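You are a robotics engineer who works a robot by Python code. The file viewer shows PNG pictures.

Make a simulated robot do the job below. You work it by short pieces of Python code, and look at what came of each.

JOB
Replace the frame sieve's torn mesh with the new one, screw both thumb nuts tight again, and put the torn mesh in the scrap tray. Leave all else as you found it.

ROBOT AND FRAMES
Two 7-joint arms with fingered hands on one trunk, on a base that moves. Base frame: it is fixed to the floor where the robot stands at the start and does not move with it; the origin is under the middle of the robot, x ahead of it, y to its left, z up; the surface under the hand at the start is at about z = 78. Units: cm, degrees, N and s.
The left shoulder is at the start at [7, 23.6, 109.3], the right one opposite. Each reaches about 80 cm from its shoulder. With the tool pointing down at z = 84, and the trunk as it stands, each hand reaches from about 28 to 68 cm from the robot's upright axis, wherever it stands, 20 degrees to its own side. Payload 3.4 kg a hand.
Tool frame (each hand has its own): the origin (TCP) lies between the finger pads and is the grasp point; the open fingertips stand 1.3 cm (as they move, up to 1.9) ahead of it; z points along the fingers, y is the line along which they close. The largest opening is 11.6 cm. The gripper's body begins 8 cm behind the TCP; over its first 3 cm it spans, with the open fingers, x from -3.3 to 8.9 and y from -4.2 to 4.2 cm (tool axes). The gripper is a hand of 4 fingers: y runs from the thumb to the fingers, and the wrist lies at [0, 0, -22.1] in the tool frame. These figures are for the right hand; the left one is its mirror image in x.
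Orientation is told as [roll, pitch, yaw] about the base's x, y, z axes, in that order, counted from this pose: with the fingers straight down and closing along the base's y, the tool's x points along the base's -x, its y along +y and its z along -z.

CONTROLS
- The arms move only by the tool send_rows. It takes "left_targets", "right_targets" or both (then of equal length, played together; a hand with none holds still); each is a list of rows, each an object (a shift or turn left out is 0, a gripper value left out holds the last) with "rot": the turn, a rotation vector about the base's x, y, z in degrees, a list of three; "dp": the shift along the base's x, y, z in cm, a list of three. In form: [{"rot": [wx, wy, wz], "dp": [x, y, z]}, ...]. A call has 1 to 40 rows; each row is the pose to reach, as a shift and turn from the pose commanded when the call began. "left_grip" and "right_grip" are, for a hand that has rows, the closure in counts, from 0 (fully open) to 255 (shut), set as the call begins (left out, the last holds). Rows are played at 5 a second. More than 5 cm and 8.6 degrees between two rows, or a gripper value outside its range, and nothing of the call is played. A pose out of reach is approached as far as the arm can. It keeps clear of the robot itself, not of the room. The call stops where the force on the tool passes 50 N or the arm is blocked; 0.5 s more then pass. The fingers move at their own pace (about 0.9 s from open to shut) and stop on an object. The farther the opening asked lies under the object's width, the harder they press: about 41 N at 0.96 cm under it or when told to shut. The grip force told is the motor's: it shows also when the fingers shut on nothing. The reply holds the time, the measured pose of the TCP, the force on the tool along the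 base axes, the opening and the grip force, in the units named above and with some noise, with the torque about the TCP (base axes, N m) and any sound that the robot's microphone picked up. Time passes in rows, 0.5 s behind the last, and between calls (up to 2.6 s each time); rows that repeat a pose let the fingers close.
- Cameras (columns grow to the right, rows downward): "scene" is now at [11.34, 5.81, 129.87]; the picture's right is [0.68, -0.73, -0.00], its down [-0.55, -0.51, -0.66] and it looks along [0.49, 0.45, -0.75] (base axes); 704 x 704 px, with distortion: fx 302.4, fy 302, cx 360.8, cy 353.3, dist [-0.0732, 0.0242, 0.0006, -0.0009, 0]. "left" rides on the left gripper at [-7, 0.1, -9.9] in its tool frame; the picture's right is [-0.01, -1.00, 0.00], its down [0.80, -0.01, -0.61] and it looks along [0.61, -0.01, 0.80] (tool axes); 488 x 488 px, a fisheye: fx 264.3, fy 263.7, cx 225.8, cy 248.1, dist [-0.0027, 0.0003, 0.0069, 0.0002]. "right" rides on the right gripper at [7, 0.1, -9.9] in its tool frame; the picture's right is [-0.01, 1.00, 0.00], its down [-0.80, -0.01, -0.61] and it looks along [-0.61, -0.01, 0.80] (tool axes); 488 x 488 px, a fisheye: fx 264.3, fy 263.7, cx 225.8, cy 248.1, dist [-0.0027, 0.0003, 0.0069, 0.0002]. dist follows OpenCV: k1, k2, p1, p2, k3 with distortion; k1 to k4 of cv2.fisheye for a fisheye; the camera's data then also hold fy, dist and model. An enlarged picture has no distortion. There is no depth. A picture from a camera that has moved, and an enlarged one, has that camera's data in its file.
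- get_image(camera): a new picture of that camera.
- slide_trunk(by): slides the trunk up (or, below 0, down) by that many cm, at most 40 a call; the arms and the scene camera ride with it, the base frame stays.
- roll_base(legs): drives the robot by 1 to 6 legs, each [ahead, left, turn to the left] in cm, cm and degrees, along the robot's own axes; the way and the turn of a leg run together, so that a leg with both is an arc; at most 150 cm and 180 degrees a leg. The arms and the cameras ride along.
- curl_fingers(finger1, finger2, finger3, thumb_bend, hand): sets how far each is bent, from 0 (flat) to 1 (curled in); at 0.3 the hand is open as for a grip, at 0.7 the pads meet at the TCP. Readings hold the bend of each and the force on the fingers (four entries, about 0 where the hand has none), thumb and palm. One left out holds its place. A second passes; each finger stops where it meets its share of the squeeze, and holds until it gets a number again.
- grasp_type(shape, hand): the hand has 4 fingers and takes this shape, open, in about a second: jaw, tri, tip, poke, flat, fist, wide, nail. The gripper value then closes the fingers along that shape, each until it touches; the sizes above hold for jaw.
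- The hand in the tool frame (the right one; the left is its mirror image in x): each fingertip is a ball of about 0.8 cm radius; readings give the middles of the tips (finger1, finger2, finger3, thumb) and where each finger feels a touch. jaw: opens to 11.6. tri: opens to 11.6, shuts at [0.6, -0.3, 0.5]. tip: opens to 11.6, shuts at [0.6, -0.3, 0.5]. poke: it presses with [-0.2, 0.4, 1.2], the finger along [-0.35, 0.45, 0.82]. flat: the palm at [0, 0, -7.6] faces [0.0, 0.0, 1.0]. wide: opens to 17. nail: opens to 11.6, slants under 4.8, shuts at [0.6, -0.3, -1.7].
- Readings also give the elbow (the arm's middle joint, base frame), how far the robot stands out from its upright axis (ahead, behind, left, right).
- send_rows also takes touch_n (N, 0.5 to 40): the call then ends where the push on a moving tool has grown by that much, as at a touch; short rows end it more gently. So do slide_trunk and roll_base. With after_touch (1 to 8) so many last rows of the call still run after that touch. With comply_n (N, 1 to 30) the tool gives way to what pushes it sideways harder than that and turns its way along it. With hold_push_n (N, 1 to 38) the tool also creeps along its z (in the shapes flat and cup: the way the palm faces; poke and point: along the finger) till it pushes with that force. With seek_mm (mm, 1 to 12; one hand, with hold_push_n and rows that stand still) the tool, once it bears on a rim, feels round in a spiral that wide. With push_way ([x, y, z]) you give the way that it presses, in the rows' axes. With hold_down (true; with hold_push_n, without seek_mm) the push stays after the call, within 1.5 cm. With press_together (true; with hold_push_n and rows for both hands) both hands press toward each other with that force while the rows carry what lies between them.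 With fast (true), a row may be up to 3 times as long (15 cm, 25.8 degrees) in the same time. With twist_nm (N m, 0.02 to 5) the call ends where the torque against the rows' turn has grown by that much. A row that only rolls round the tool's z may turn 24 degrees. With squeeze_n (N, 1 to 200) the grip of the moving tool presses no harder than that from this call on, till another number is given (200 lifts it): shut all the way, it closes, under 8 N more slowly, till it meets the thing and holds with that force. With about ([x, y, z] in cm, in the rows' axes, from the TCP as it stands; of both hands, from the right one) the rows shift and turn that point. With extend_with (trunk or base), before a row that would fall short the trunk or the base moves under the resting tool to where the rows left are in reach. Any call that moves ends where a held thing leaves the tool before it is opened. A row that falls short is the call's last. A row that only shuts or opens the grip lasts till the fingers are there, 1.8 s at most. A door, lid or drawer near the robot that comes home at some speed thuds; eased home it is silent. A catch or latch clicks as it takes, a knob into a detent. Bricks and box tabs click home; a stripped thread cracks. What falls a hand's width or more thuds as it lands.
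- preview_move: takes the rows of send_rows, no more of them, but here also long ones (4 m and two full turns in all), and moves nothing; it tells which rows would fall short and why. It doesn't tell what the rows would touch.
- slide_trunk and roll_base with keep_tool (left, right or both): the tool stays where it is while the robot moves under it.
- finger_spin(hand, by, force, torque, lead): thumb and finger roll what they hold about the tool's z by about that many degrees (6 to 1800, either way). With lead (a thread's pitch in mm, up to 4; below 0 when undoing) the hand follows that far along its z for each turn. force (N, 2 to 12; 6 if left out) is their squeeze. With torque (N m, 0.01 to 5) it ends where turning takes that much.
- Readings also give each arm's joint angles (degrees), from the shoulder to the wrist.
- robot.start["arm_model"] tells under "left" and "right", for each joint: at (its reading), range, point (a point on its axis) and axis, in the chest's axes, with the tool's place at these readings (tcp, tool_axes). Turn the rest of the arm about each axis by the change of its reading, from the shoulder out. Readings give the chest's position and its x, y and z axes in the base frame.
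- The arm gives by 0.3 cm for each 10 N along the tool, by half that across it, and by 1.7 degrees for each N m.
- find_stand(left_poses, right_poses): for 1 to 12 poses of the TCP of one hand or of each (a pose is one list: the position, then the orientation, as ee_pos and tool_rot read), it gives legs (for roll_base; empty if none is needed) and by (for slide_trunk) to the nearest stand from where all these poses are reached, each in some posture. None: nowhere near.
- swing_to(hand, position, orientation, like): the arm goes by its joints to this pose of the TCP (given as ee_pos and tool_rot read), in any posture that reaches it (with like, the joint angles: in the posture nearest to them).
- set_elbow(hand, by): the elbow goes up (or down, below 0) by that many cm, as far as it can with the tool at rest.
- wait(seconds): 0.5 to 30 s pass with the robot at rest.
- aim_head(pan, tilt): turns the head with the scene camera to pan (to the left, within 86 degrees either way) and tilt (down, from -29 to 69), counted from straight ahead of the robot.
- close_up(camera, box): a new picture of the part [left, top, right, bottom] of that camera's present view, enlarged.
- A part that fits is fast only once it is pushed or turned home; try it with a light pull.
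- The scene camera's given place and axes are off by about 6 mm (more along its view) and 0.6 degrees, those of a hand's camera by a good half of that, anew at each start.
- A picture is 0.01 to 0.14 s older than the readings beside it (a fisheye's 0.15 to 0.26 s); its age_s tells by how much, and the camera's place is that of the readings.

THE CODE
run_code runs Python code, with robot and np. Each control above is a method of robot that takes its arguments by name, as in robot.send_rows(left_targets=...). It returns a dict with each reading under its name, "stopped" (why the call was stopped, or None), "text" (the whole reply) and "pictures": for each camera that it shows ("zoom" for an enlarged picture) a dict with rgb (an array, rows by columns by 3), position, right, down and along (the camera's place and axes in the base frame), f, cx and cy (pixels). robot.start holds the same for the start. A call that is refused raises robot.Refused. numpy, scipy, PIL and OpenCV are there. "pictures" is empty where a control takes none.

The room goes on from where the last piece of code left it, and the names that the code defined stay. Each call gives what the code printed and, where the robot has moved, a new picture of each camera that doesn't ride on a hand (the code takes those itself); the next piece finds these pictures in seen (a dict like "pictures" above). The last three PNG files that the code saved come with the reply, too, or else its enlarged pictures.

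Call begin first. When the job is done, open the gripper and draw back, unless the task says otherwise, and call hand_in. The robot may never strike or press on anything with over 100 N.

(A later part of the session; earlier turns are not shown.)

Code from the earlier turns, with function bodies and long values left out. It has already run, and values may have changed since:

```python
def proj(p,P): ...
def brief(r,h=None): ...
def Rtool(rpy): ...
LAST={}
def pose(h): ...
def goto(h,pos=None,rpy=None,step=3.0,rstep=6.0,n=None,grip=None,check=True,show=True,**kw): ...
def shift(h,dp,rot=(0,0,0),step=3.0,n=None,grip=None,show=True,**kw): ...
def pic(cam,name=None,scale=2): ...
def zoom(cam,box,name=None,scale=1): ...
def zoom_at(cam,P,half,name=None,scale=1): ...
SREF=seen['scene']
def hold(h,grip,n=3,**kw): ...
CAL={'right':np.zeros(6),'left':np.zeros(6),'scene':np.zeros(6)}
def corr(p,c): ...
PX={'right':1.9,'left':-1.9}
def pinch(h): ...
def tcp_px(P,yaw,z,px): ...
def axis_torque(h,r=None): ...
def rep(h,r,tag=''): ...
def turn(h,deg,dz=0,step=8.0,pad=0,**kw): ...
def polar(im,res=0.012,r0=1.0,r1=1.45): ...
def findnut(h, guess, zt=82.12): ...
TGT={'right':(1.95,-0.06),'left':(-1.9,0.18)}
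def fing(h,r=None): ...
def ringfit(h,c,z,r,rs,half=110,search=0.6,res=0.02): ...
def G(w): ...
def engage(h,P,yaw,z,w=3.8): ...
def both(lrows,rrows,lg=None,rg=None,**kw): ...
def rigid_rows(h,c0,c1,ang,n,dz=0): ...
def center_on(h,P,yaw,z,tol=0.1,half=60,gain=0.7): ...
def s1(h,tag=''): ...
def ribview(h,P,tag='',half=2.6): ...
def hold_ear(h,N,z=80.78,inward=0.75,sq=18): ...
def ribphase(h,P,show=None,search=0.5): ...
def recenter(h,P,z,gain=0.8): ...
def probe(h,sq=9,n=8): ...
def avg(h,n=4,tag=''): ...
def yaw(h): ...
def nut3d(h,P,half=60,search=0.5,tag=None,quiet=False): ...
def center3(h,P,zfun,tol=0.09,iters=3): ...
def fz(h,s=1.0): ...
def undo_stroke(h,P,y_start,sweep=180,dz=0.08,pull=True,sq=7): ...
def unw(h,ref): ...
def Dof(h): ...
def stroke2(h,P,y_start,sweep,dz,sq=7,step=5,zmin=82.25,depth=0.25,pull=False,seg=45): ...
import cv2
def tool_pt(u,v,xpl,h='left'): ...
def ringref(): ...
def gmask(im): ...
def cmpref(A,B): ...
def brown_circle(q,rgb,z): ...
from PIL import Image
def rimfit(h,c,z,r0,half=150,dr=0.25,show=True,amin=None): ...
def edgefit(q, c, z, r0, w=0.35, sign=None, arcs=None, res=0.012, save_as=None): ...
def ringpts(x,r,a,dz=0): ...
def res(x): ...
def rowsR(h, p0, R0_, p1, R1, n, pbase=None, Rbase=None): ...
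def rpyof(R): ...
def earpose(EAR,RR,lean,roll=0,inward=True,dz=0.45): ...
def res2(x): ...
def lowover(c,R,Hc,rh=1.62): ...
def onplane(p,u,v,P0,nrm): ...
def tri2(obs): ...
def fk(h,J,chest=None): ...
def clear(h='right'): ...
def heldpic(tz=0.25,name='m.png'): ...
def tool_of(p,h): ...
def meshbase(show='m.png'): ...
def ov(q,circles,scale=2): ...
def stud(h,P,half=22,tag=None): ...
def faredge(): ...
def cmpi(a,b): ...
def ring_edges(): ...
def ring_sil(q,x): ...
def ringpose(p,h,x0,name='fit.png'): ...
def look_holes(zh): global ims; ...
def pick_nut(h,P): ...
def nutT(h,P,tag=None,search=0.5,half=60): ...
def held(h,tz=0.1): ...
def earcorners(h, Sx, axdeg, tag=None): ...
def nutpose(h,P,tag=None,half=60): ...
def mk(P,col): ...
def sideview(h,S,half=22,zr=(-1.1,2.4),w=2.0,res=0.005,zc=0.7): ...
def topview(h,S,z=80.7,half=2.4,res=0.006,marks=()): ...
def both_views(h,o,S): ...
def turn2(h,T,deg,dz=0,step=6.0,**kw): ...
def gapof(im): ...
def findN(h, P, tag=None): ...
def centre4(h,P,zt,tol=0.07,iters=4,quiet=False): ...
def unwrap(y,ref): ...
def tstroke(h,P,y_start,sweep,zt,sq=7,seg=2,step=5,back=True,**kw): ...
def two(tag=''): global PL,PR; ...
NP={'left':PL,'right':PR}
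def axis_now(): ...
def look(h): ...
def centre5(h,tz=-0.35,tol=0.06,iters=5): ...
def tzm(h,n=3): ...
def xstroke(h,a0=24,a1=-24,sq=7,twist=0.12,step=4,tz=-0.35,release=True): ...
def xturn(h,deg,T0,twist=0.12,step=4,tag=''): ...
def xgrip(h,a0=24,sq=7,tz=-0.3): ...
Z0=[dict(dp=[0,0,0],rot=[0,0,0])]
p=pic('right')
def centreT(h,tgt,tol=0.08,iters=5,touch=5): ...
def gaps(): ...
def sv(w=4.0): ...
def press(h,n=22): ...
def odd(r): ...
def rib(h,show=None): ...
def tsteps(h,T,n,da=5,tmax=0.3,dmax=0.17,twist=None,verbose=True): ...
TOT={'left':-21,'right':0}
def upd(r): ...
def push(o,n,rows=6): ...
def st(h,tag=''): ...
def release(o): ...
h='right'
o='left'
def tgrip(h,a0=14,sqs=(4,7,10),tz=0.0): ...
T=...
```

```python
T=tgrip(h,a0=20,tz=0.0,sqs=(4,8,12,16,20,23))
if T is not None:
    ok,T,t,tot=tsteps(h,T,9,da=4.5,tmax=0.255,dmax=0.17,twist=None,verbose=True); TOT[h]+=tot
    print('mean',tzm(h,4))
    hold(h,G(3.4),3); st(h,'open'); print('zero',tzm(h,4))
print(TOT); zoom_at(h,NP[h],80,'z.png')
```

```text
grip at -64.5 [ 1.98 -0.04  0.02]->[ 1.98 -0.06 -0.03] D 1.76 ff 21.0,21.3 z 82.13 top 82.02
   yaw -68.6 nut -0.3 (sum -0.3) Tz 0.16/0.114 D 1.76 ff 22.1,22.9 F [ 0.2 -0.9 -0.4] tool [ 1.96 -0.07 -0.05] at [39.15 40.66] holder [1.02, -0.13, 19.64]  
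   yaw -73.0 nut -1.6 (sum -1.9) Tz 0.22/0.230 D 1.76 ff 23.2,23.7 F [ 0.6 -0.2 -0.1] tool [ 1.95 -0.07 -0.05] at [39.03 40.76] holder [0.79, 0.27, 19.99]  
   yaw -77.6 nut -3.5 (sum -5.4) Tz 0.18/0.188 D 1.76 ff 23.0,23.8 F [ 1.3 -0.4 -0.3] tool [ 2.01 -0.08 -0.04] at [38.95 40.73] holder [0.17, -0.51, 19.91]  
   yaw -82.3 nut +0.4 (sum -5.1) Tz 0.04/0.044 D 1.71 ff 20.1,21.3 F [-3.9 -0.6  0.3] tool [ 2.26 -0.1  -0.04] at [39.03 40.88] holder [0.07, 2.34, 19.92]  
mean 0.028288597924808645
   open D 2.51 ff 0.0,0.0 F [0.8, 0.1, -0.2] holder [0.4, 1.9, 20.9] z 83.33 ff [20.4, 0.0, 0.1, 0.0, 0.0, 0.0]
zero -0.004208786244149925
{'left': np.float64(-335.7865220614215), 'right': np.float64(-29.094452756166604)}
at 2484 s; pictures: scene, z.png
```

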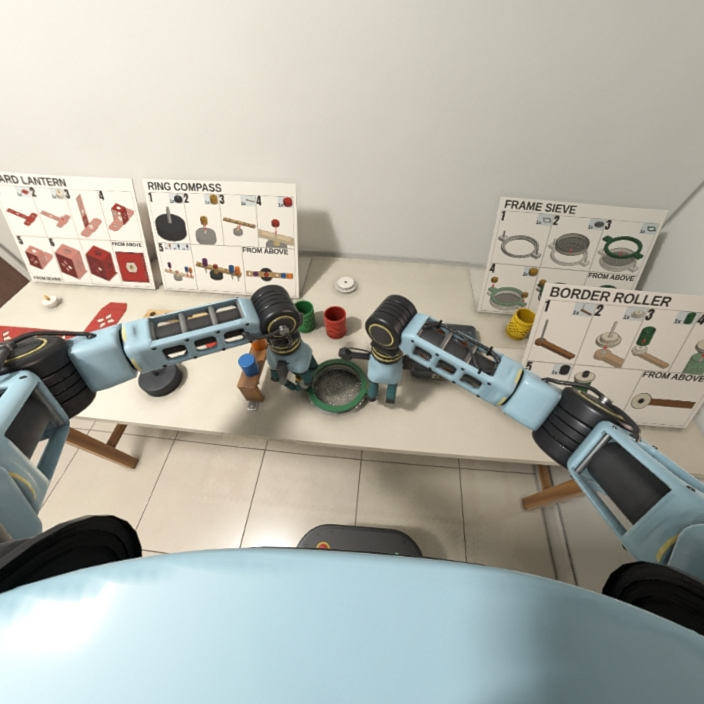

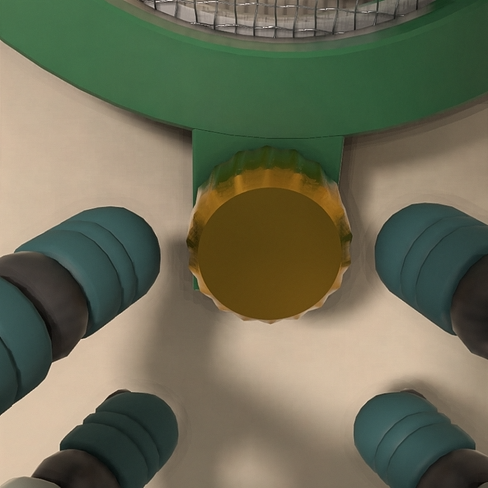

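```python
T=tgrip(h,a0=21,tz=0.0,sqs=(4,8,12,16,20,24))
if T is not None:
    ok,T,t,tot=tsteps(h,T,9,da=4.2,tmax=0.255,dmax=0.15,twist=None,verbose=True); TOT[h]+=tot
    print('mean',tzm(h,4))
    hold(h,G(3.4),3); st(h,'open')
print(TOT); zoom_at(h,NP[h],80,'z.png')
```

```text
grip at -64.0 [ 1.97 -0.   -0.01]->[ 1.97 -0.01 -0.06] D 1.71 ff 22.1,22.1 z 82.11 top 82.19
   yaw -68.0 nut -0.1 (sum -0.1) Tz 0.12/0.125 D 1.71 ff 21.8,23.8 F [-1.1 -2.2  0.1] tool [ 1.94 -0.02 -0.07] at [39.02 40.79] holder [0.4, 1.87, 19.88]  
   yaw -71.9 nut -0.4 (sum -0.5) Tz 0.20/0.202 D 1.71 ff 23.4,24.1 F [ 0.5 -0.5  0.2] tool [ 1.96 -0.02 -0.08] at [39.17 40.81] holder [0.34, 1.5, 19.9]  
   yaw -75.9 nut -1.8 (sum -2.3) Tz 0.23/0.255 D 1.77 ff 24.4,24.4 F [ 0.   0.  -0.2] tool [ 1.94 -0.01 -0.09] at [38.97 40.93] holder [0.07, 1.94, 19.64]  
mean 0.22548806175045857
   open D 2.51 ff 0.1,0.0 F [0.9, -0.4, -0.3] holder [0.0, 0.7, 20.3] z 83.33 ff [19.7, 0.1, 0.1, 0.0, 0.1, 0.0]
{'left': np.float64(-335.7865220614215), 'right': np.float64(-31.382269212301036)}
at 2503 s; pictures: scene, z.png
```

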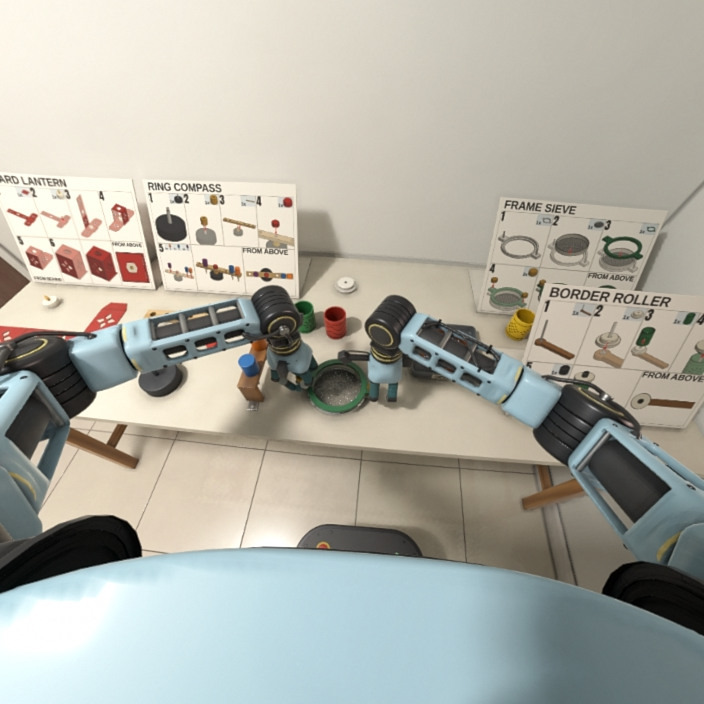

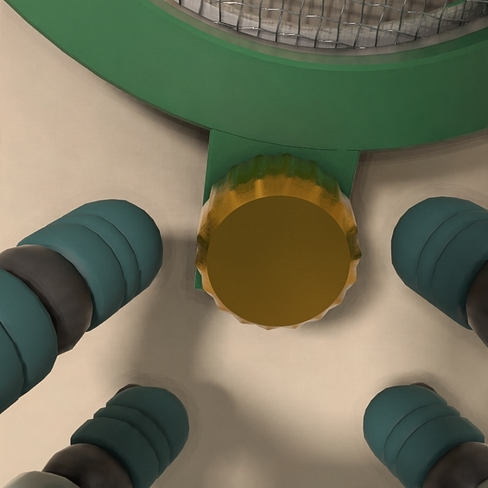

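```python
def swap(h):
    # h becomes the working hand, the other one holds
    o='left' if h=='right' else 'right'
    release(h)
    shift(o,[0,0,2.3],step=0.6,touch_n=5,show=False); C,T=look(o)
    r=turn2(o,T,axis_now()-90-yaw(o),step=7,touch_n=4); assert not r['stopped']
    C,T=centreT(o,[PX[o]+0.03,TGT[o][1],2.2],tol=0.07); print(C.round(2),T.round(2))
    press(o,14)
    upd(robot.wait(seconds=0.5)); C,T=look(h)
    r=turn2(h,T,axis_now()-180+20-yaw(h),step=7,touch_n=4); assert not r['stopped']
    C,T=centreT(h,[*TGT[h],1.7],tol=0.1); print(C.round(2),T.round(2),axis_now())
h='left'; o='right'; swap(h); clear()
pic('right','r.png')
```

```text
[39.11 40.91 82.21] [ 1.88 -0.08  2.3 ]
stopped=None t=2521.6
right: pos=[40.92, 41.04, 83.44] rot=[0.2, 0.7, 4.7] F=[0.1, -1.8, 13.5] T=[-0.06, 0.22, 0.02] w=0.0 gf=3.7 ff=[0.0, 0.0, 0.0, 0.0, 13.5, 0.0] J=[60.4, 11.1, -78.8, 76.2, 61.4, -87.6, -21.8]
None tip w 0.0 gf 3.7 bend [0.7, 0.71, 0.71, 0.7] [[1.95, 0.73, 0.45], [-1.95, 0.59, 0.52], [-2.04, -0.58, 0.56], [1.8, -0.5, 0.36]] [0.0, 0.0, 0.0, 0.0, 13.5, 0.0]
[37.63 57.2  81.94] [-1.89 -0.01  1.76] 95.1851349584215
elbow [ 29.8  12.6 108.2] axis-to-board-top: upper 26.5 fore 24.6
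at 2527 s; pictures: scene, r.png
```

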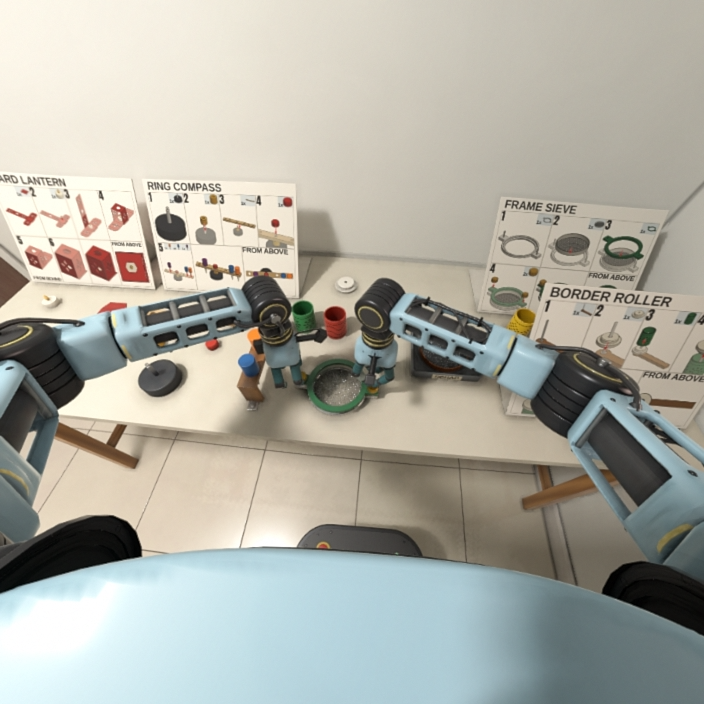

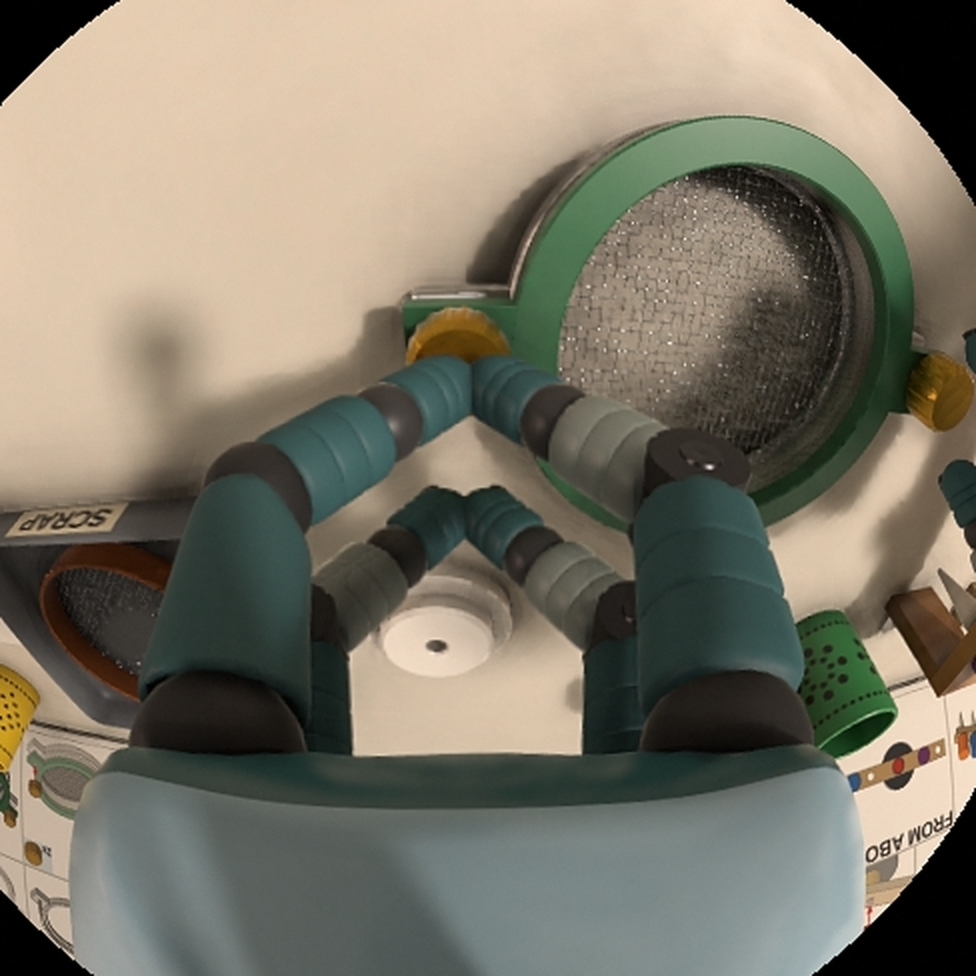

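```python
push(o,18)
T=tgrip(h,a0=20,tz=0.0,sqs=(4,8,12,16,20,23))
if T is not None:
    ok,T,t,tot=tsteps(h,T,9,da=4.2,tmax=0.265,dmax=0.17,twist=None,verbose=True); TOT[h]+=tot
    print('mean',tzm(h,4))
    hold(h,G(3.4),3); st(h,'open'); print('zero',tzm(h,4))
print(TOT); zoom_at(h,NP[h],80,'z.png')
```

```text
grip at -64.9 [-1.83  0.05  0.03]->[-1.85  0.05 -0.09] D 1.75 ff 21.2,22.1 z 81.92 top 82.02
   yaw -69.0 nut -0.7 (sum -0.7) Tz 0.07/0.094 D 1.71 ff 21.7,22.4 F [-0.1 -0.6  0.2] tool [-1.87  0.04 -0.1 ] at [37.78 57.37] holder [0.14, -2.12, 18.36]  
   yaw -72.7 nut -0.5 (sum -1.2) Tz 0.20/0.184 D 1.71 ff 23.3,21.9 F [0.4 2.  0.1] tool [-1.88  0.06 -0.11] at [37.64 57.22] holder [-0.45, -2.1, 18.56]  
   yaw -76.9 nut -3.7 (sum -4.9) Tz 0.18/0.191 D 1.71 ff 23.3,21.8 F [2.3 1.  0.2] tool [-1.85  0.05 -0.08] at [37.74 57.4 ] holder [-0.74, -2.21, 18.39]  
   yaw -81.3 nut -3.6 (sum -8.5) Tz 0.20/0.204 D 1.71 ff 24.1,22.5 F [ 1.7  1.3 -0.4] tool [-1.85  0.05 -0.08] at [37.91 57.26] holder [-0.94, -1.83, 17.99]  
   yaw -85.3 nut -3.3 (sum -11.8) Tz 0.21/0.173 D 1.71 ff 24.3,23.0 F [2.  1.4 0.1] tool [-1.85  0.04 -0.11] at [37.82 57.3 ] holder [-0.78, -1.53, 18.3]  
   yaw -89.7 nut -4.3 (sum -16.1) Tz 0.22/0.255 D 1.71 ff 23.3,21.9 F [1.6 1.4 0. ] tool [-1.84  0.03 -0.09] at [37.77 57.43] holder [-0.96, -1.55, 18.21]  
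   yaw -93.7 nut -3.6 (sum -19.7) Tz 0.25/0.246 D 1.71 ff 24.2,22.4 F [2.4 1.4 0.5] tool [-1.82  0.02 -0.1 ] at [37.88 57.16] holder [-1.26, -1.28, 18.06]  
   yaw -97.7 nut -3.9 (sum -23.6) Tz 0.26/0.224 D 1.71 ff 24.0,22.6 F [ 1.8  0.9 -0.1] tool [-1.82  0.02 -0.08] at [37.88 57.32] holder [-1.58, -1.38, 18.12]  
   yaw -102.1 nut -3.7 (sum -27.3) Tz 0.28/0.272 D 1.71 ff 24.6,23.1 F [ 1.1  1.1 -0.3] tool [-1.84  0.02 -0.1 ] at [37.72 57.32] holder [-0.76, -0.96, 17.76]  
mean 0.25534214028489266
   open D 2.49 ff 0.0,0.0 F [-0.4, -0.6, 0.6] holder [-0.5, -0.4, 17.7] z 83.54 ff [0.0, 0.0, 0.1, 0.1, 17.3, 0.0]
zero -0.009110717427751646
{'left': np.float64(-363.0734299490383), 'right': np.float64(-31.382269212301036)}
at 2562 s; pictures: scene, z.png
```

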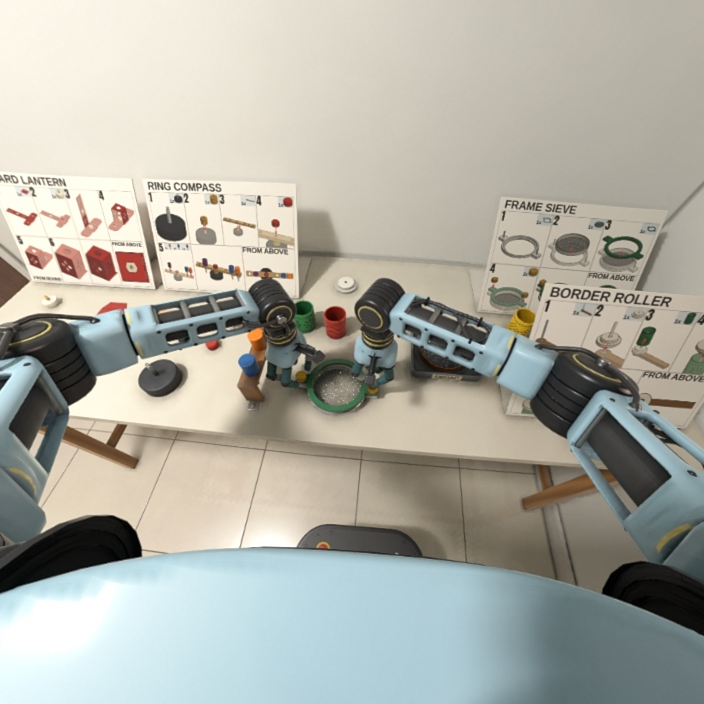

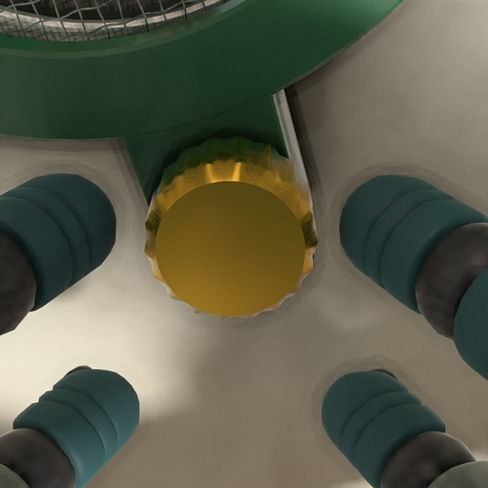

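```python
h='right'; o='left'; swap(h); clear()
push(o,18)
T=tgrip(h,a0=20,tz=0.0,sqs=(4,8,12,16,20,24))
if T is not None:
    ok,T,t,tot=tsteps(h,T,8,da=4.0,tmax=0.265,dmax=0.15,twist=None,verbose=True); TOT[h]+=tot
    print('mean',tzm(h,4))
    hold(h,G(3.4),3); st(h,'open'); print('zero',tzm(h,4))
print(TOT); zoom_at(h,NP[h],80,'z.png')
```

```text
[37.7  57.47 82.1 ] [-1.91  0.03  2.18]
stopped=None t=2582.2
left: pos=[35.93, 57.33, 83.52] rot=[0.0, -0.7, 4.9] F=[-1.8, 0.3, 13.7] T=[0.0, -0.17, 0.01] w=0.0 gf=4.7 ff=[0.0, 0.0, 0.0, 0.0, 0.0, 0.0] J=[60.6, 43.4, -82.0, 100.7, -113.8, 81.4, -37.6]
None tip w 0.0 gf 4.7 bend [0.71, 0.7, 0.71, 0.7] [[-1.92, 0.5, 0.32], [1.85, 0.66, 0.53], [1.96, -0.54, 0.47], [-1.8, -0.66, 0.39]] [0.0, 0.0, 0.0, 0.0, 0.0, 0.0]
[38.95 40.87 82.13] [ 1.97 -0.13  1.72] 94.31560108243526
elbow [ 28.1  10.7 105.8] axis-to-board-top: upper 28.0 fore 25.1
grip at -65.6 [ 1.93 -0.01 -0.01]->[ 1.94 -0.02 -0.06] D 1.71 ff 22.4,22.4 z 82.09 top 82.04
   yaw -69.4 nut -0.2 (sum -0.2) Tz 0.05/0.096 D 1.71 ff 22.7,22.5 F [1.9 0.3 0.2] tool [ 1.96 -0.02 -0.07] at [38.97 40.88] holder [-1.08, -0.05, 17.59]  
   yaw -73.1 nut -0.5 (sum -0.7) Tz 0.20/0.185 D 1.67 ff 23.3,22.9 F [ 1.8  0.2 -0.1] tool [ 1.97 -0.02 -0.07] at [38.95 40.96] holder [-0.97, -0.47, 17.29]  
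   yaw -77.1 nut -0.6 (sum -1.3) Tz 0.21/0.200 D 1.76 ff 23.2,24.3 F [ 0.  -1.2 -0.3] tool [ 1.96 -0.04 -0.05] at [39.04 41.  ] holder [0.76, -0.33, 17.15]  
   yaw -81.1 nut -1.4 (sum -2.7) Tz 0.29/0.267 D 1.77 ff 24.3,26.0 F [ 0.2 -1.3  0.3] tool [ 1.96 -0.07 -0.03] at [38.95 40.94] holder [1.32, 0.2, 17.0]  
mean 0.24006741648849964
   open D 2.51 ff 0.1,0.0 F [0.0, 0.1, -1.3] holder [1.2, -0.2, 17.0] z 83.44 ff [16.3, 0.0, 0.1, 0.1, 16.1, 0.1]
zero 0.005212438441709931
{'left': np.float64(-363.0734299490383), 'right': np.float64(-34.07758253110362)}
at 2617 s; pictures: scene, z.png
```

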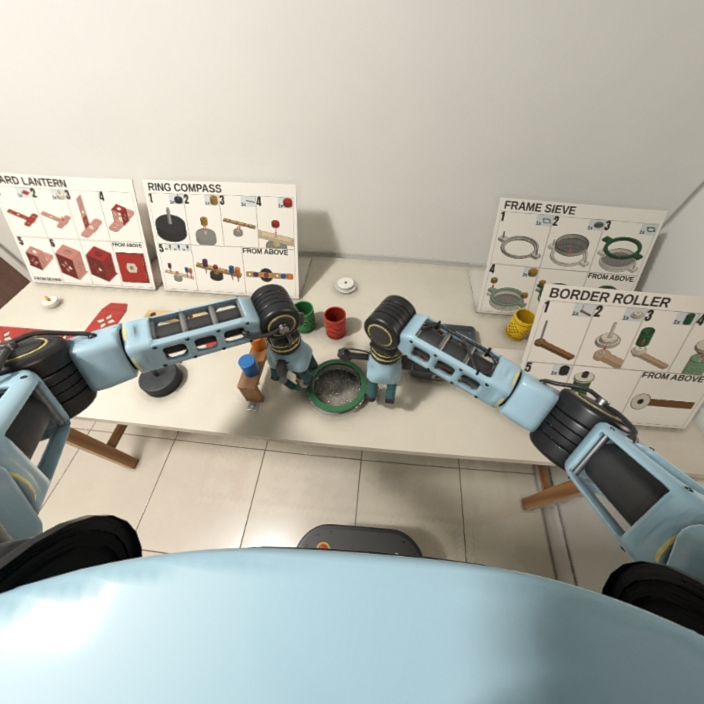

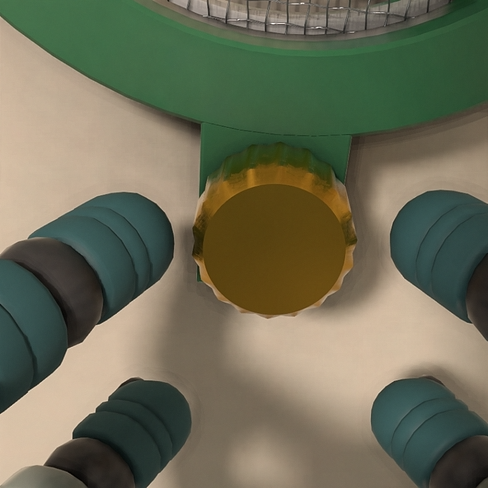

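```python
release('left'); upd(robot.wait(seconds=0.5))
C,T=look('left'); y0=axis_now()-180
r=turn2('left',T,y0-yaw('left'),step=6,touch_n=4); assert not r['stopped']
C,T=look('right'); r=turn2('right',T,y0-yaw('right'),step=4,touch_n=4); assert not r['stopped']
C,T=centreT('left',[*TGT['left'],1.7],tol=0.1); C,T=centreT('left',[*TGT['left'],0.0],tol=0.055,iters=7); print(C.round(2),T.round(2))
C,T=centreT('right',[*TGT['right'],0.0],tol=0.055,iters=7); print(C.round(2),T.round(2))
RIB0={k:(rib(k)-axis_now())%20 for k in ('left','right')}; print(RIB0)
both(Z0*7,Z0*7,255,255,squeeze_n=4); fing('left'); fing('right')
both(Z0*3,Z0*3,255,255,squeeze_n=7); print(Dof('left'),Dof('right'))
PL=NP['left'].copy(); PR=NP['right'].copy(); c,ax,TL,TR=two()
c1=np.array([36.24,47.8,c[2]])
print(robot.preview_move(left_targets=rigid_rows('left',c,c1,109.8-ax,8),right_targets=rigid_rows('right',c,c1,109.8-ax,8))['text'])
zoom('scene',[230,290,430,490],'z.png')
```

```text
[37.94 57.34 82.05] [-1.81  0.04  0.04]
[38.92 40.95 82.13] [ 1.97 -0.03 -0.05]
{'left': np.float64(17.583379118075527), 'right': np.float64(0.5695893307646287)}
None tip w 1.49 gf 4.3 bend [0.63, 0.72, 0.7, 0.61] [[-1.96, 1.72, 0.48], [1.83, 0.37, 0.55], [1.9, -0.76, 0.44], [-1.9, -2.03, 0.49]] [3.2, 0.0, 0.1, 0.1, 2.9, 0.1]
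None tip w 1.42 gf 4.2 bend [0.62, 0.71, 0.71, 0.63] [[1.87, 2.05, 0.52], [-1.9, 0.54, 0.34], [-1.89, -0.73, 0.46], [1.88, -1.86, 0.48]] [3.6, 0.1, 0.1, 0.0, 3.8, 0.0]
1.8499999999999999 1.88
 L [37.89 57.35 82.04] [-1.8  -0.02  0.03] F [-0.1 -0.3 -0.1] gf 7.5 | R [39.04 40.97 82.12] [ 1.99  0.09 -0.07] F [-1.5 -0.8 -0.1] gf 7.4 | c [38.46 49.16] ax 94.0
every row is in reach
left fingertips at the last pose, as now bent (base frame): [[35.1, 56.1, 81.7], [32.6, 59.3, 81.7], [31.5, 58.9, 81.7], [31.6, 54.9, 81.7]]
right fingertips at the last pose, as now bent (base frame): [[40.9, 40.7, 81.7], [40.7, 36.6, 81.7], [39.7, 36.2, 81.7], [37.3, 39.4, 81.6]]
at 2641 s; pictures: scene, z.png
```

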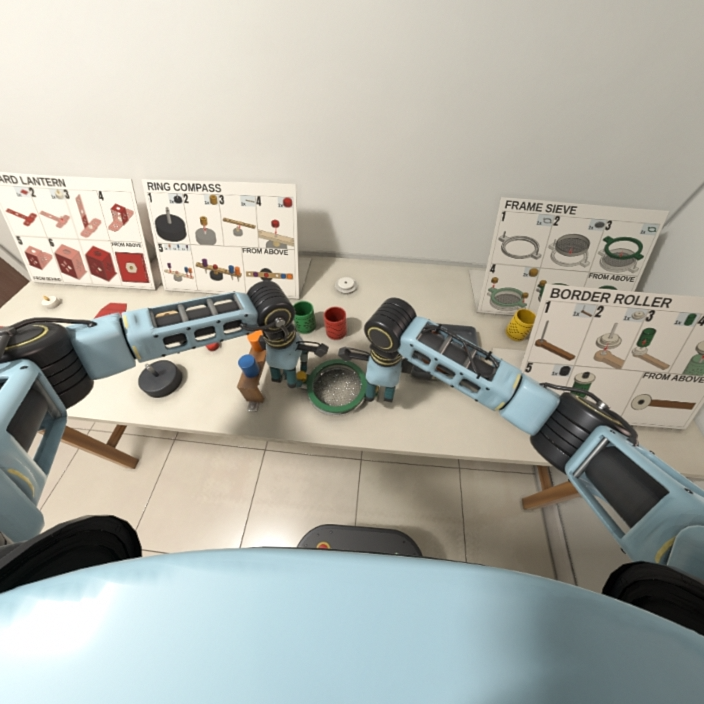

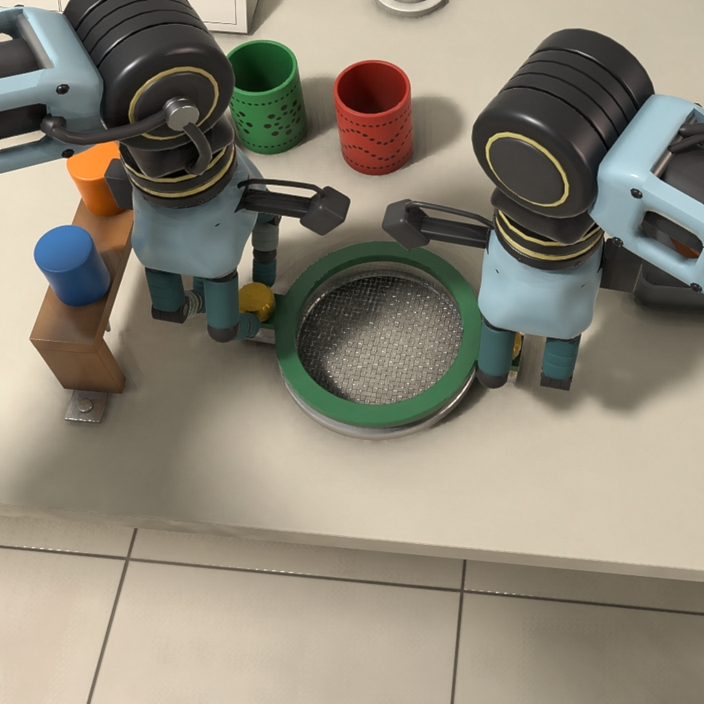

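```python
for k in range(3):
    f=1/(3-k); ct=c+(c1-c)*f; a=(109.8-ax)*f
    r=both(rigid_rows('left',c,ct,a,7),rigid_rows('right',c,ct,a,7),touch_n=7)
    upd(robot.wait(seconds=0.5))
    PL[:2]=held('left')[:2]; PR[:2]=held('right')[:2]
    c,ax,TL,TR=two(str(k))
    if r['stopped'] or abs(TL[0]-TGT['left'][0])>0.25 or abs(TR[0]-TGT['right'][0])>0.25: print('pause',r['stopped']); break
both(Z0*4,Z0*4,G(3.5),G(3.5)); upd(robot.wait(seconds=0.5))
c,ax,TL,TR=two('open'); NP['left']=PL.copy(); NP['right']=PR.copy()
print({k:(rib(k)-axis_now())%20 for k in ('left','right')},RIB0)
zoom('scene',[230,290,430,490],'z.png')
```

```text
0 L [36.33 56.89 82.07] [-1.78 -0.04  0.04] F [ 0.5 -0.4  0.5] gf 8.2 | R [38.86 40.63 82.14] [ 2.04  0.07 -0.07] F [ 0.2  0.4 -0.6] gf 3.3 | c [37.59 48.76] ax 98.8
1 L [34.84 56.33 81.98] [-1.73 -0.04  0.08] F [ 0.5 -0.7 -0.3] gf 6.8 | R [39.02 40.39 82.16] [ 2.05  0.08 -0.05] F [-0.  -0.6 -0.5] gf 2.5 | c [36.93 48.36] ax 104.7
2 L [33.57 55.49 82.02] [-1.72  0.01  0.12] F [ 0.2  0.2 -0.2] gf 3.0 | R [38.99 40.06 82.06] [ 2.1   0.08 -0.05] F [-0.1  0.5  0.7] gf 3.2 | c [36.28 47.78] ax 109.4
open L [33.56 55.48 82.03] [-1.7   0.01  0.14] F [-0.2  0.2  1. ] gf 0.0 | R [39.   40.06 82.08] [ 2.14  0.09 -0.1 ] F [-0.2 -0.2  0.3] gf 0.1 | c [36.28 47.77] ax 109.4
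{'left': np.float64(17.620777620243885), 'right': np.float64(0.6862599282822686)} {'left': np.float64(17.583379118075527), 'right': np.float64(0.5695893307646287)}
at 2651 s; pictures: scene, z.png
```

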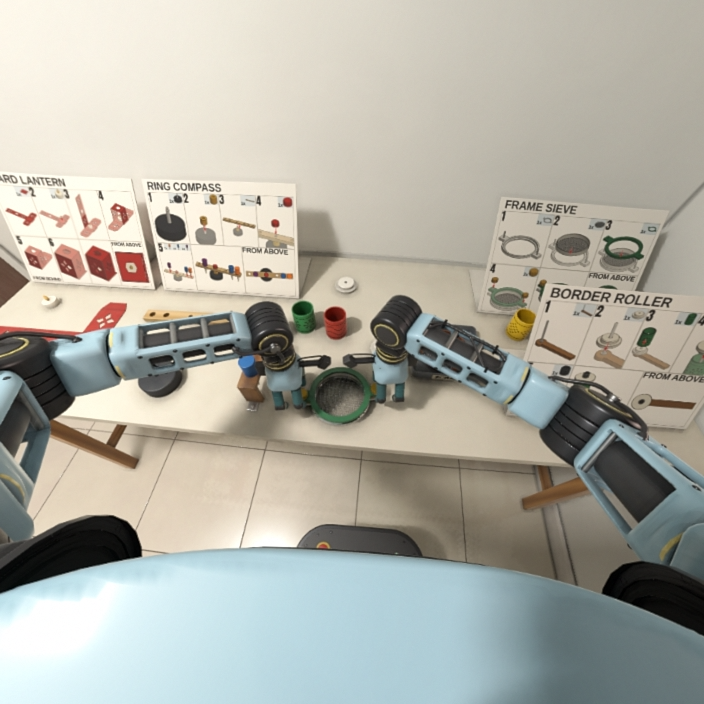

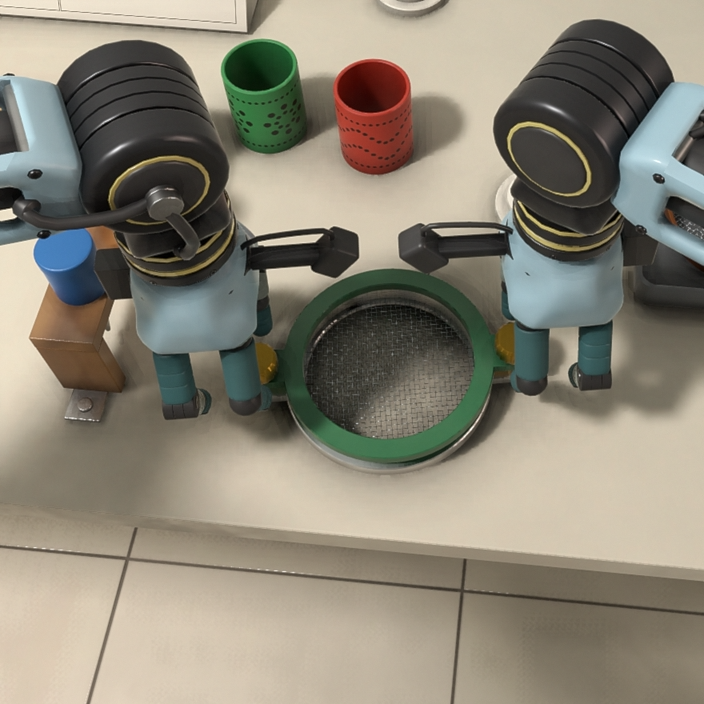

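```python
up=[dict(dp=[0,0,0.8*i],rot=[0,0,0]) for i in range(1,6)]
r=both(up,up,touch_n=5); assert not r['stopped']
r=both([dict(dp=[-0.4*i,0.3*i,1.6*i],rot=[0,0,0]) for i in range(1,9)],[dict(dp=[-0.3*i,-0.7*i,0.8*i],rot=[0,0,0]) for i in range(1,9)],touch_n=6); assert not r['stopped']
brief(r,'left'); brief(r,'right')
h='right'
shift(h,[0,0,0],rot=[0,0,60-yaw(h)],n=17,touch_n=8,grip=G(1.0),squeeze_n=7)
d=np.array([np.cos(np.radians(60)),np.sin(np.radians(60)),0]); RVr=Rtool([0,-70,60])
camp=np.array([27.0,26.0,81.0]); PVr=camp-RVr@np.array([7,0.1,-9.9]); print(PVr.round(1))
goto(h,PVr+[0,0,8.5],[0,-70,60],step=1.5,rstep=4,touch_n=6); clear()
goto(h,PVr,[0,-70,60],step=1.0,touch_n=3)
upd(robot.wait(seconds=0.6))
Image.fromarray(gaps()).save('m.png')
a,_=sideview('right',np.array([36.28,47.77,80.0]),half=115,zr=(-2.6,3.0),w=10.5,res=0.014,zc=0); Image.fromarray(a).save('side.png')
```

```text
stopped=None t=2658.7
left: pos=[29.87, 59.7, 98.82] rot=[0.1, -0.4, -70.7] F=[0.7, -1.1, 0.1] T=[0.01, 0.01, 0.01] w=3.52 gf=0.1 ff=[0.0, 0.0, 0.0, 0.0, 0.1, 0.1] J=[78.4, 60.3, -78.0, 124.4, -93.7, 94.2, -107.3]
stopped=None t=2658.7
right: pos=[37.41, 32.38, 92.48] rot=[-0.1, 0.2, -70.2] F=[0.2, 0.0, -0.2] T=[-0.05, 0.02, 0.01] w=3.52 gf=0.0 ff=[0.0, 0.0, 0.0, 0.0, 0.0, 0.0] J=[57.4, 30.1, -66.3, 108.4, 64.8, -103.2, 59.7]
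stopped=None t=2662.6
right: pos=[37.42, 32.41, 92.48] rot=[0.2, 0.8, 59.7] F=[1.7, -0.4, 0.0] T=[0.03, 0.03, 0.01] w=0.93 gf=0.0 ff=[0.0, 0.0, 0.0, 0.1, 0.0, 0.0] J=[67.9, 32.4, -77.9, 107.5, 72.6, -95.8, -67.3]
[32.9 36.1 84.2]
stopped=None t=2666.8
right: pos=[32.76, 36.13, 92.66] rot=[-0.6, -70.3, 60.7] F=[0.1, -0.2, 0.0] T=[0.0, 0.02, 0.01] w=0.93 gf=0.0 ff=[0.1, 0.0, 0.0, 0.0, 0.0, 0.1] J=[12.5, 61.3, -62.0, 134.2, -17.7, -20.7, -31.5]
elbow [ 14.3 -10.8 106.8] axis-to-board-top: upper 45.3 fore 34.4
stopped=None t=2670.7
right: pos=[33.04, 36.06, 84.12] rot=[0.5, -69.9, 59.6] F=[1.3, -0.2, 0.7] T=[-0.01, 0.0, -0.03] w=0.93 gf=0.0 ff=[0.0, 0.1, 0.0, 0.0, 0.0, 0.1] J=[-0.3, 50.6, -54.8, 117.8, -31.0, -9.2, -29.2]
at 2671 s; pictures: scene, m.png, side.png
```

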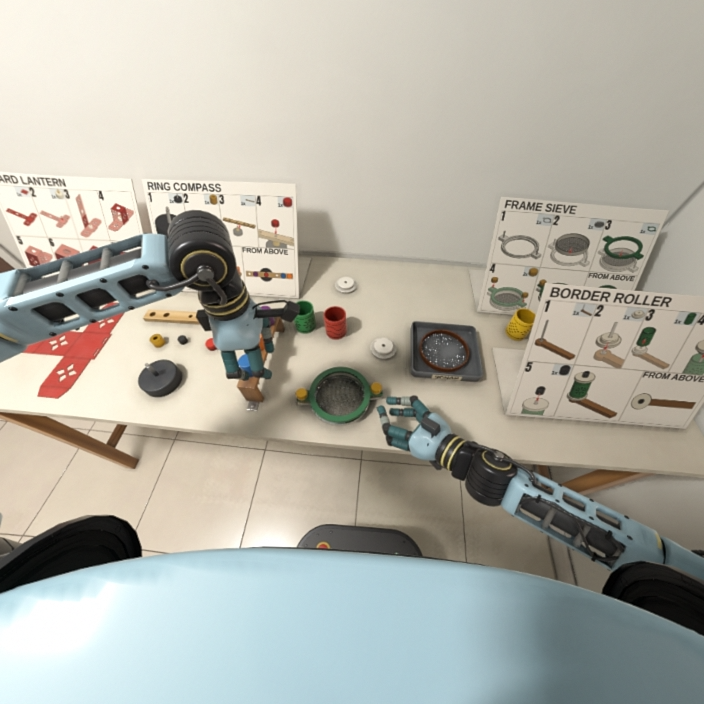

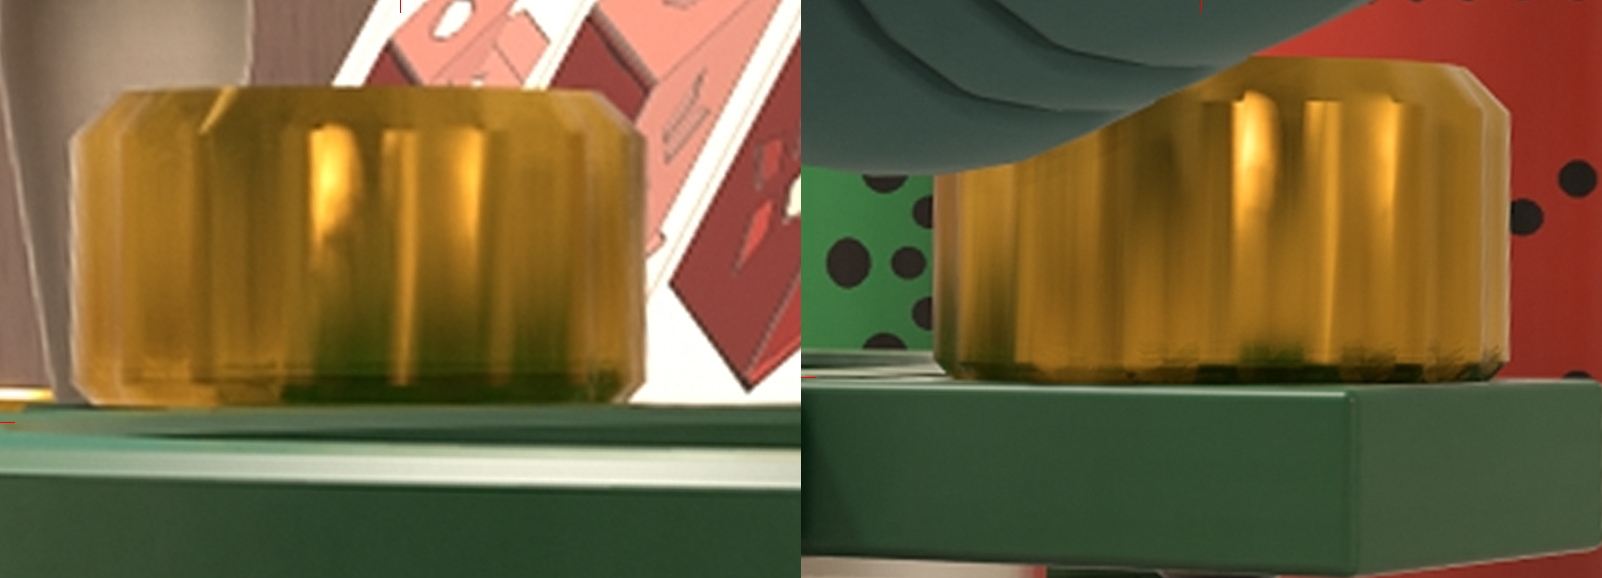

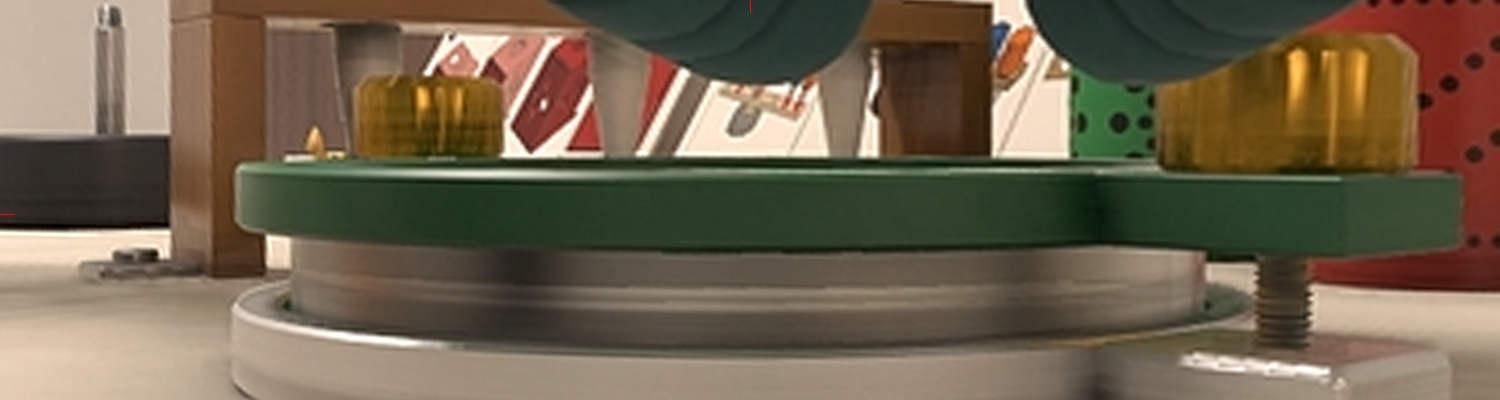

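```python
h='right'
shift(h,[0,0,10],step=1.5,touch_n=6,show=False)
goto(h,[30,24,98],[0,0,60],step=1.5,rstep=4,touch_n=8)
goto(h,[27,14,101],[0,0,20],step=1.5,rstep=5,touch_n=8,grip=G(6)); clear()
goto('left',[21,60,104],[0,0,-30],step=1.5,rstep=5,touch_n=8,grip=G(6))
upd(robot.wait(seconds=1.0))
p=pic('scene','s.png')
print(type(SREF), SREF['position'] if isinstance(SREF,dict) else None, p['position'])
def plan(p,z=78.0):
    q=corr(p,'scene') if 'scene' in CAL else p
    res=0.12; xs=np.arange(92,15,-res); ys=np.arange(125,-25,-res); X,Y=np.meshgrid(xs,ys,indexing='ij')
    uv=proj(q,np.stack([X.ravel(),Y.ravel(),np.full(X.size,z)],1)).astype(np.float32)
    return cv2.remap(q['rgb'],uv[:,0].reshape(X.shape),uv[:,1].reshape(X.shape),cv2.INTER_CUBIC)
Image.fromarray(np.vstack([plan(SREF),plan(p)])).save('cmp.png')
zoom('scene',[280,290,500,450],'z.png')
```

```text
PREVIEW: right hand would fall short: row 4, 5, 6, 7, 8, 9, 10, 11, 12, 13, 14, 15, 16, 17 (row 4: joint 4 at its end (1 is at the shoulder); short by 0.4 cm and 1.0 degrees; another posture of the arm reaches the last pose; with extend_with the robot looks for a place from which the rows are in reach)
right fingertips at the last pose, as now bent (base frame): [[28.0, 23.0, 97.6], [29.9, 26.3, 97.6], [32.1, 25.0, 97.6], [30.2, 21.7, 97.6]]
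Traceback (most recent call last):
  File "code237", line 3, in <module>
    goto(h,[30,24,98],[0,0,60],step=1.5,rstep=4,touch_n=8)
    ~~~~^^^^^^^^^^^^^^^^^^^^^^^^^^^^^^^^^^^^^^^^^^^^^^^^^^
  File "code8", line 23, in goto
    print('PREVIEW:',t); raise RuntimeError('not in reach')
                         ^^^^^^^^^^^^^^^^^^^^^^^^^^^^^^^^^^
RuntimeError: not in reach
at 2676 s; pictures: scene
```

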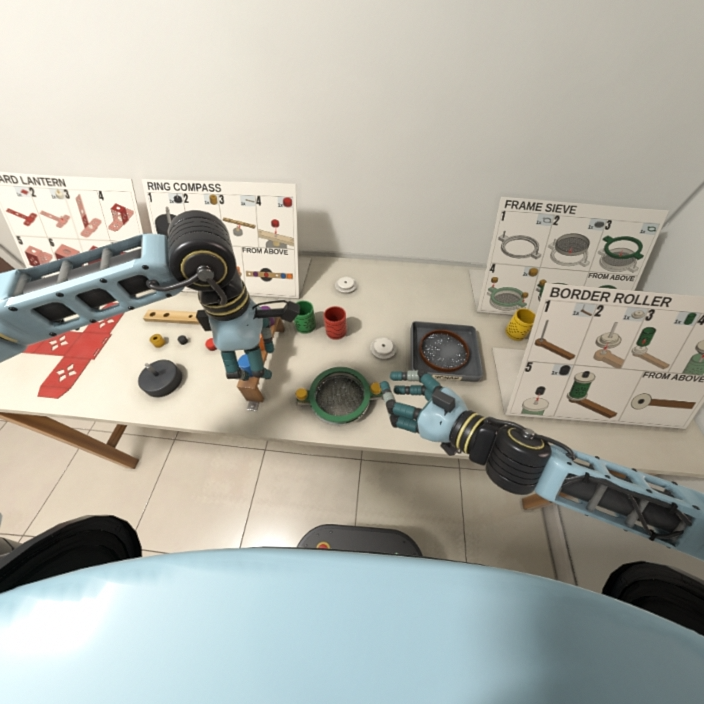

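```python
h='right'
goto(h,[37.0,32.4,95],[0,0,60],step=1.5,rstep=4,touch_n=8); clear()
goto(h,[35,22,100],[0,0,20],step=1.5,rstep=5,touch_n=8,grip=G(6)); clear()
goto('left',[27,64,104],[0,0,-30],step=1.5,rstep=5,touch_n=8,grip=G(6))
upd(robot.wait(seconds=1.0))
p=pic('scene','s.png')
print(type(SREF), SREF['position'] if isinstance(SREF,dict) else None, p['position'])
def plan(p,z=78.0):
    q=corr(p,'scene') if 'scene' in CAL else p
    res=0.12; xs=np.arange(92,15,-res); ys=np.arange(125,-25,-res); X,Y=np.meshgrid(xs,ys,indexing='ij')
    uv=proj(q,np.stack([X.ravel(),Y.ravel(),np.full(X.size,z)],1)).astype(np.float32)
    return cv2.remap(q['rgb'],uv[:,0].reshape(X.shape),uv[:,1].reshape(X.shape),cv2.INTER_CUBIC)
Image.fromarray(np.vstack([plan(SREF),plan(p)])).save('cmp.png')
zoom('scene',[280,270,500,490],'z.png')
```

```text
stopped=None t=2679.8
right: pos=[37.02, 32.32, 95.17] rot=[0.2, -0.3, 60.1] F=[-0.1, 0.7, 0.5] T=[0.01, 0.04, 0.03] w=0.93 gf=0.0 ff=[0.1, 0.0, 0.0, 0.1, 0.0, 0.0] J=[72.5, 33.9, -78.6, 110.4, 76.7, -95.9, -65.7]
elbow [ 31.    2.2 114.7] axis-to-board-top: upper 28.5 fore 25.6
stopped=None t=2684.9
right: pos=[34.96, 22.0, 100.02] rot=[-0.2, -0.1, 19.7] F=[-0.3, -1.7, 0.1] T=[-0.02, 0.0, -0.02] w=5.95 gf=0.1 ff=[0.0, 0.0, 0.0, 0.0, 0.0, 0.1] J=[73.1, 56.0, -70.5, 127.2, 85.4, -99.9, -30.5]
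elbow [ 26.4  -7.  117.2] axis-to-board-top: upper 35.2 fore 28.9
stopped=None t=2688.3
left: pos=[26.78, 63.84, 103.97] rot=[0.2, 0.0, -30.0] F=[0.9, -1.6, 0.6] T=[0.0, -0.01, -0.01] w=5.97 gf=0.1 ff=[0.1, 0.0, 0.0, 0.0, 0.0, 0.0] J=[82.0, 70.8, -71.5, 128.9, -85.4, 100.2, -72.0]
<class 'dict'> [  7.5   36.05 139.21] [  7.19  35.89 141.  ]
at 2689 s; pictures: scene, s.png, cmp.png, z.png
```

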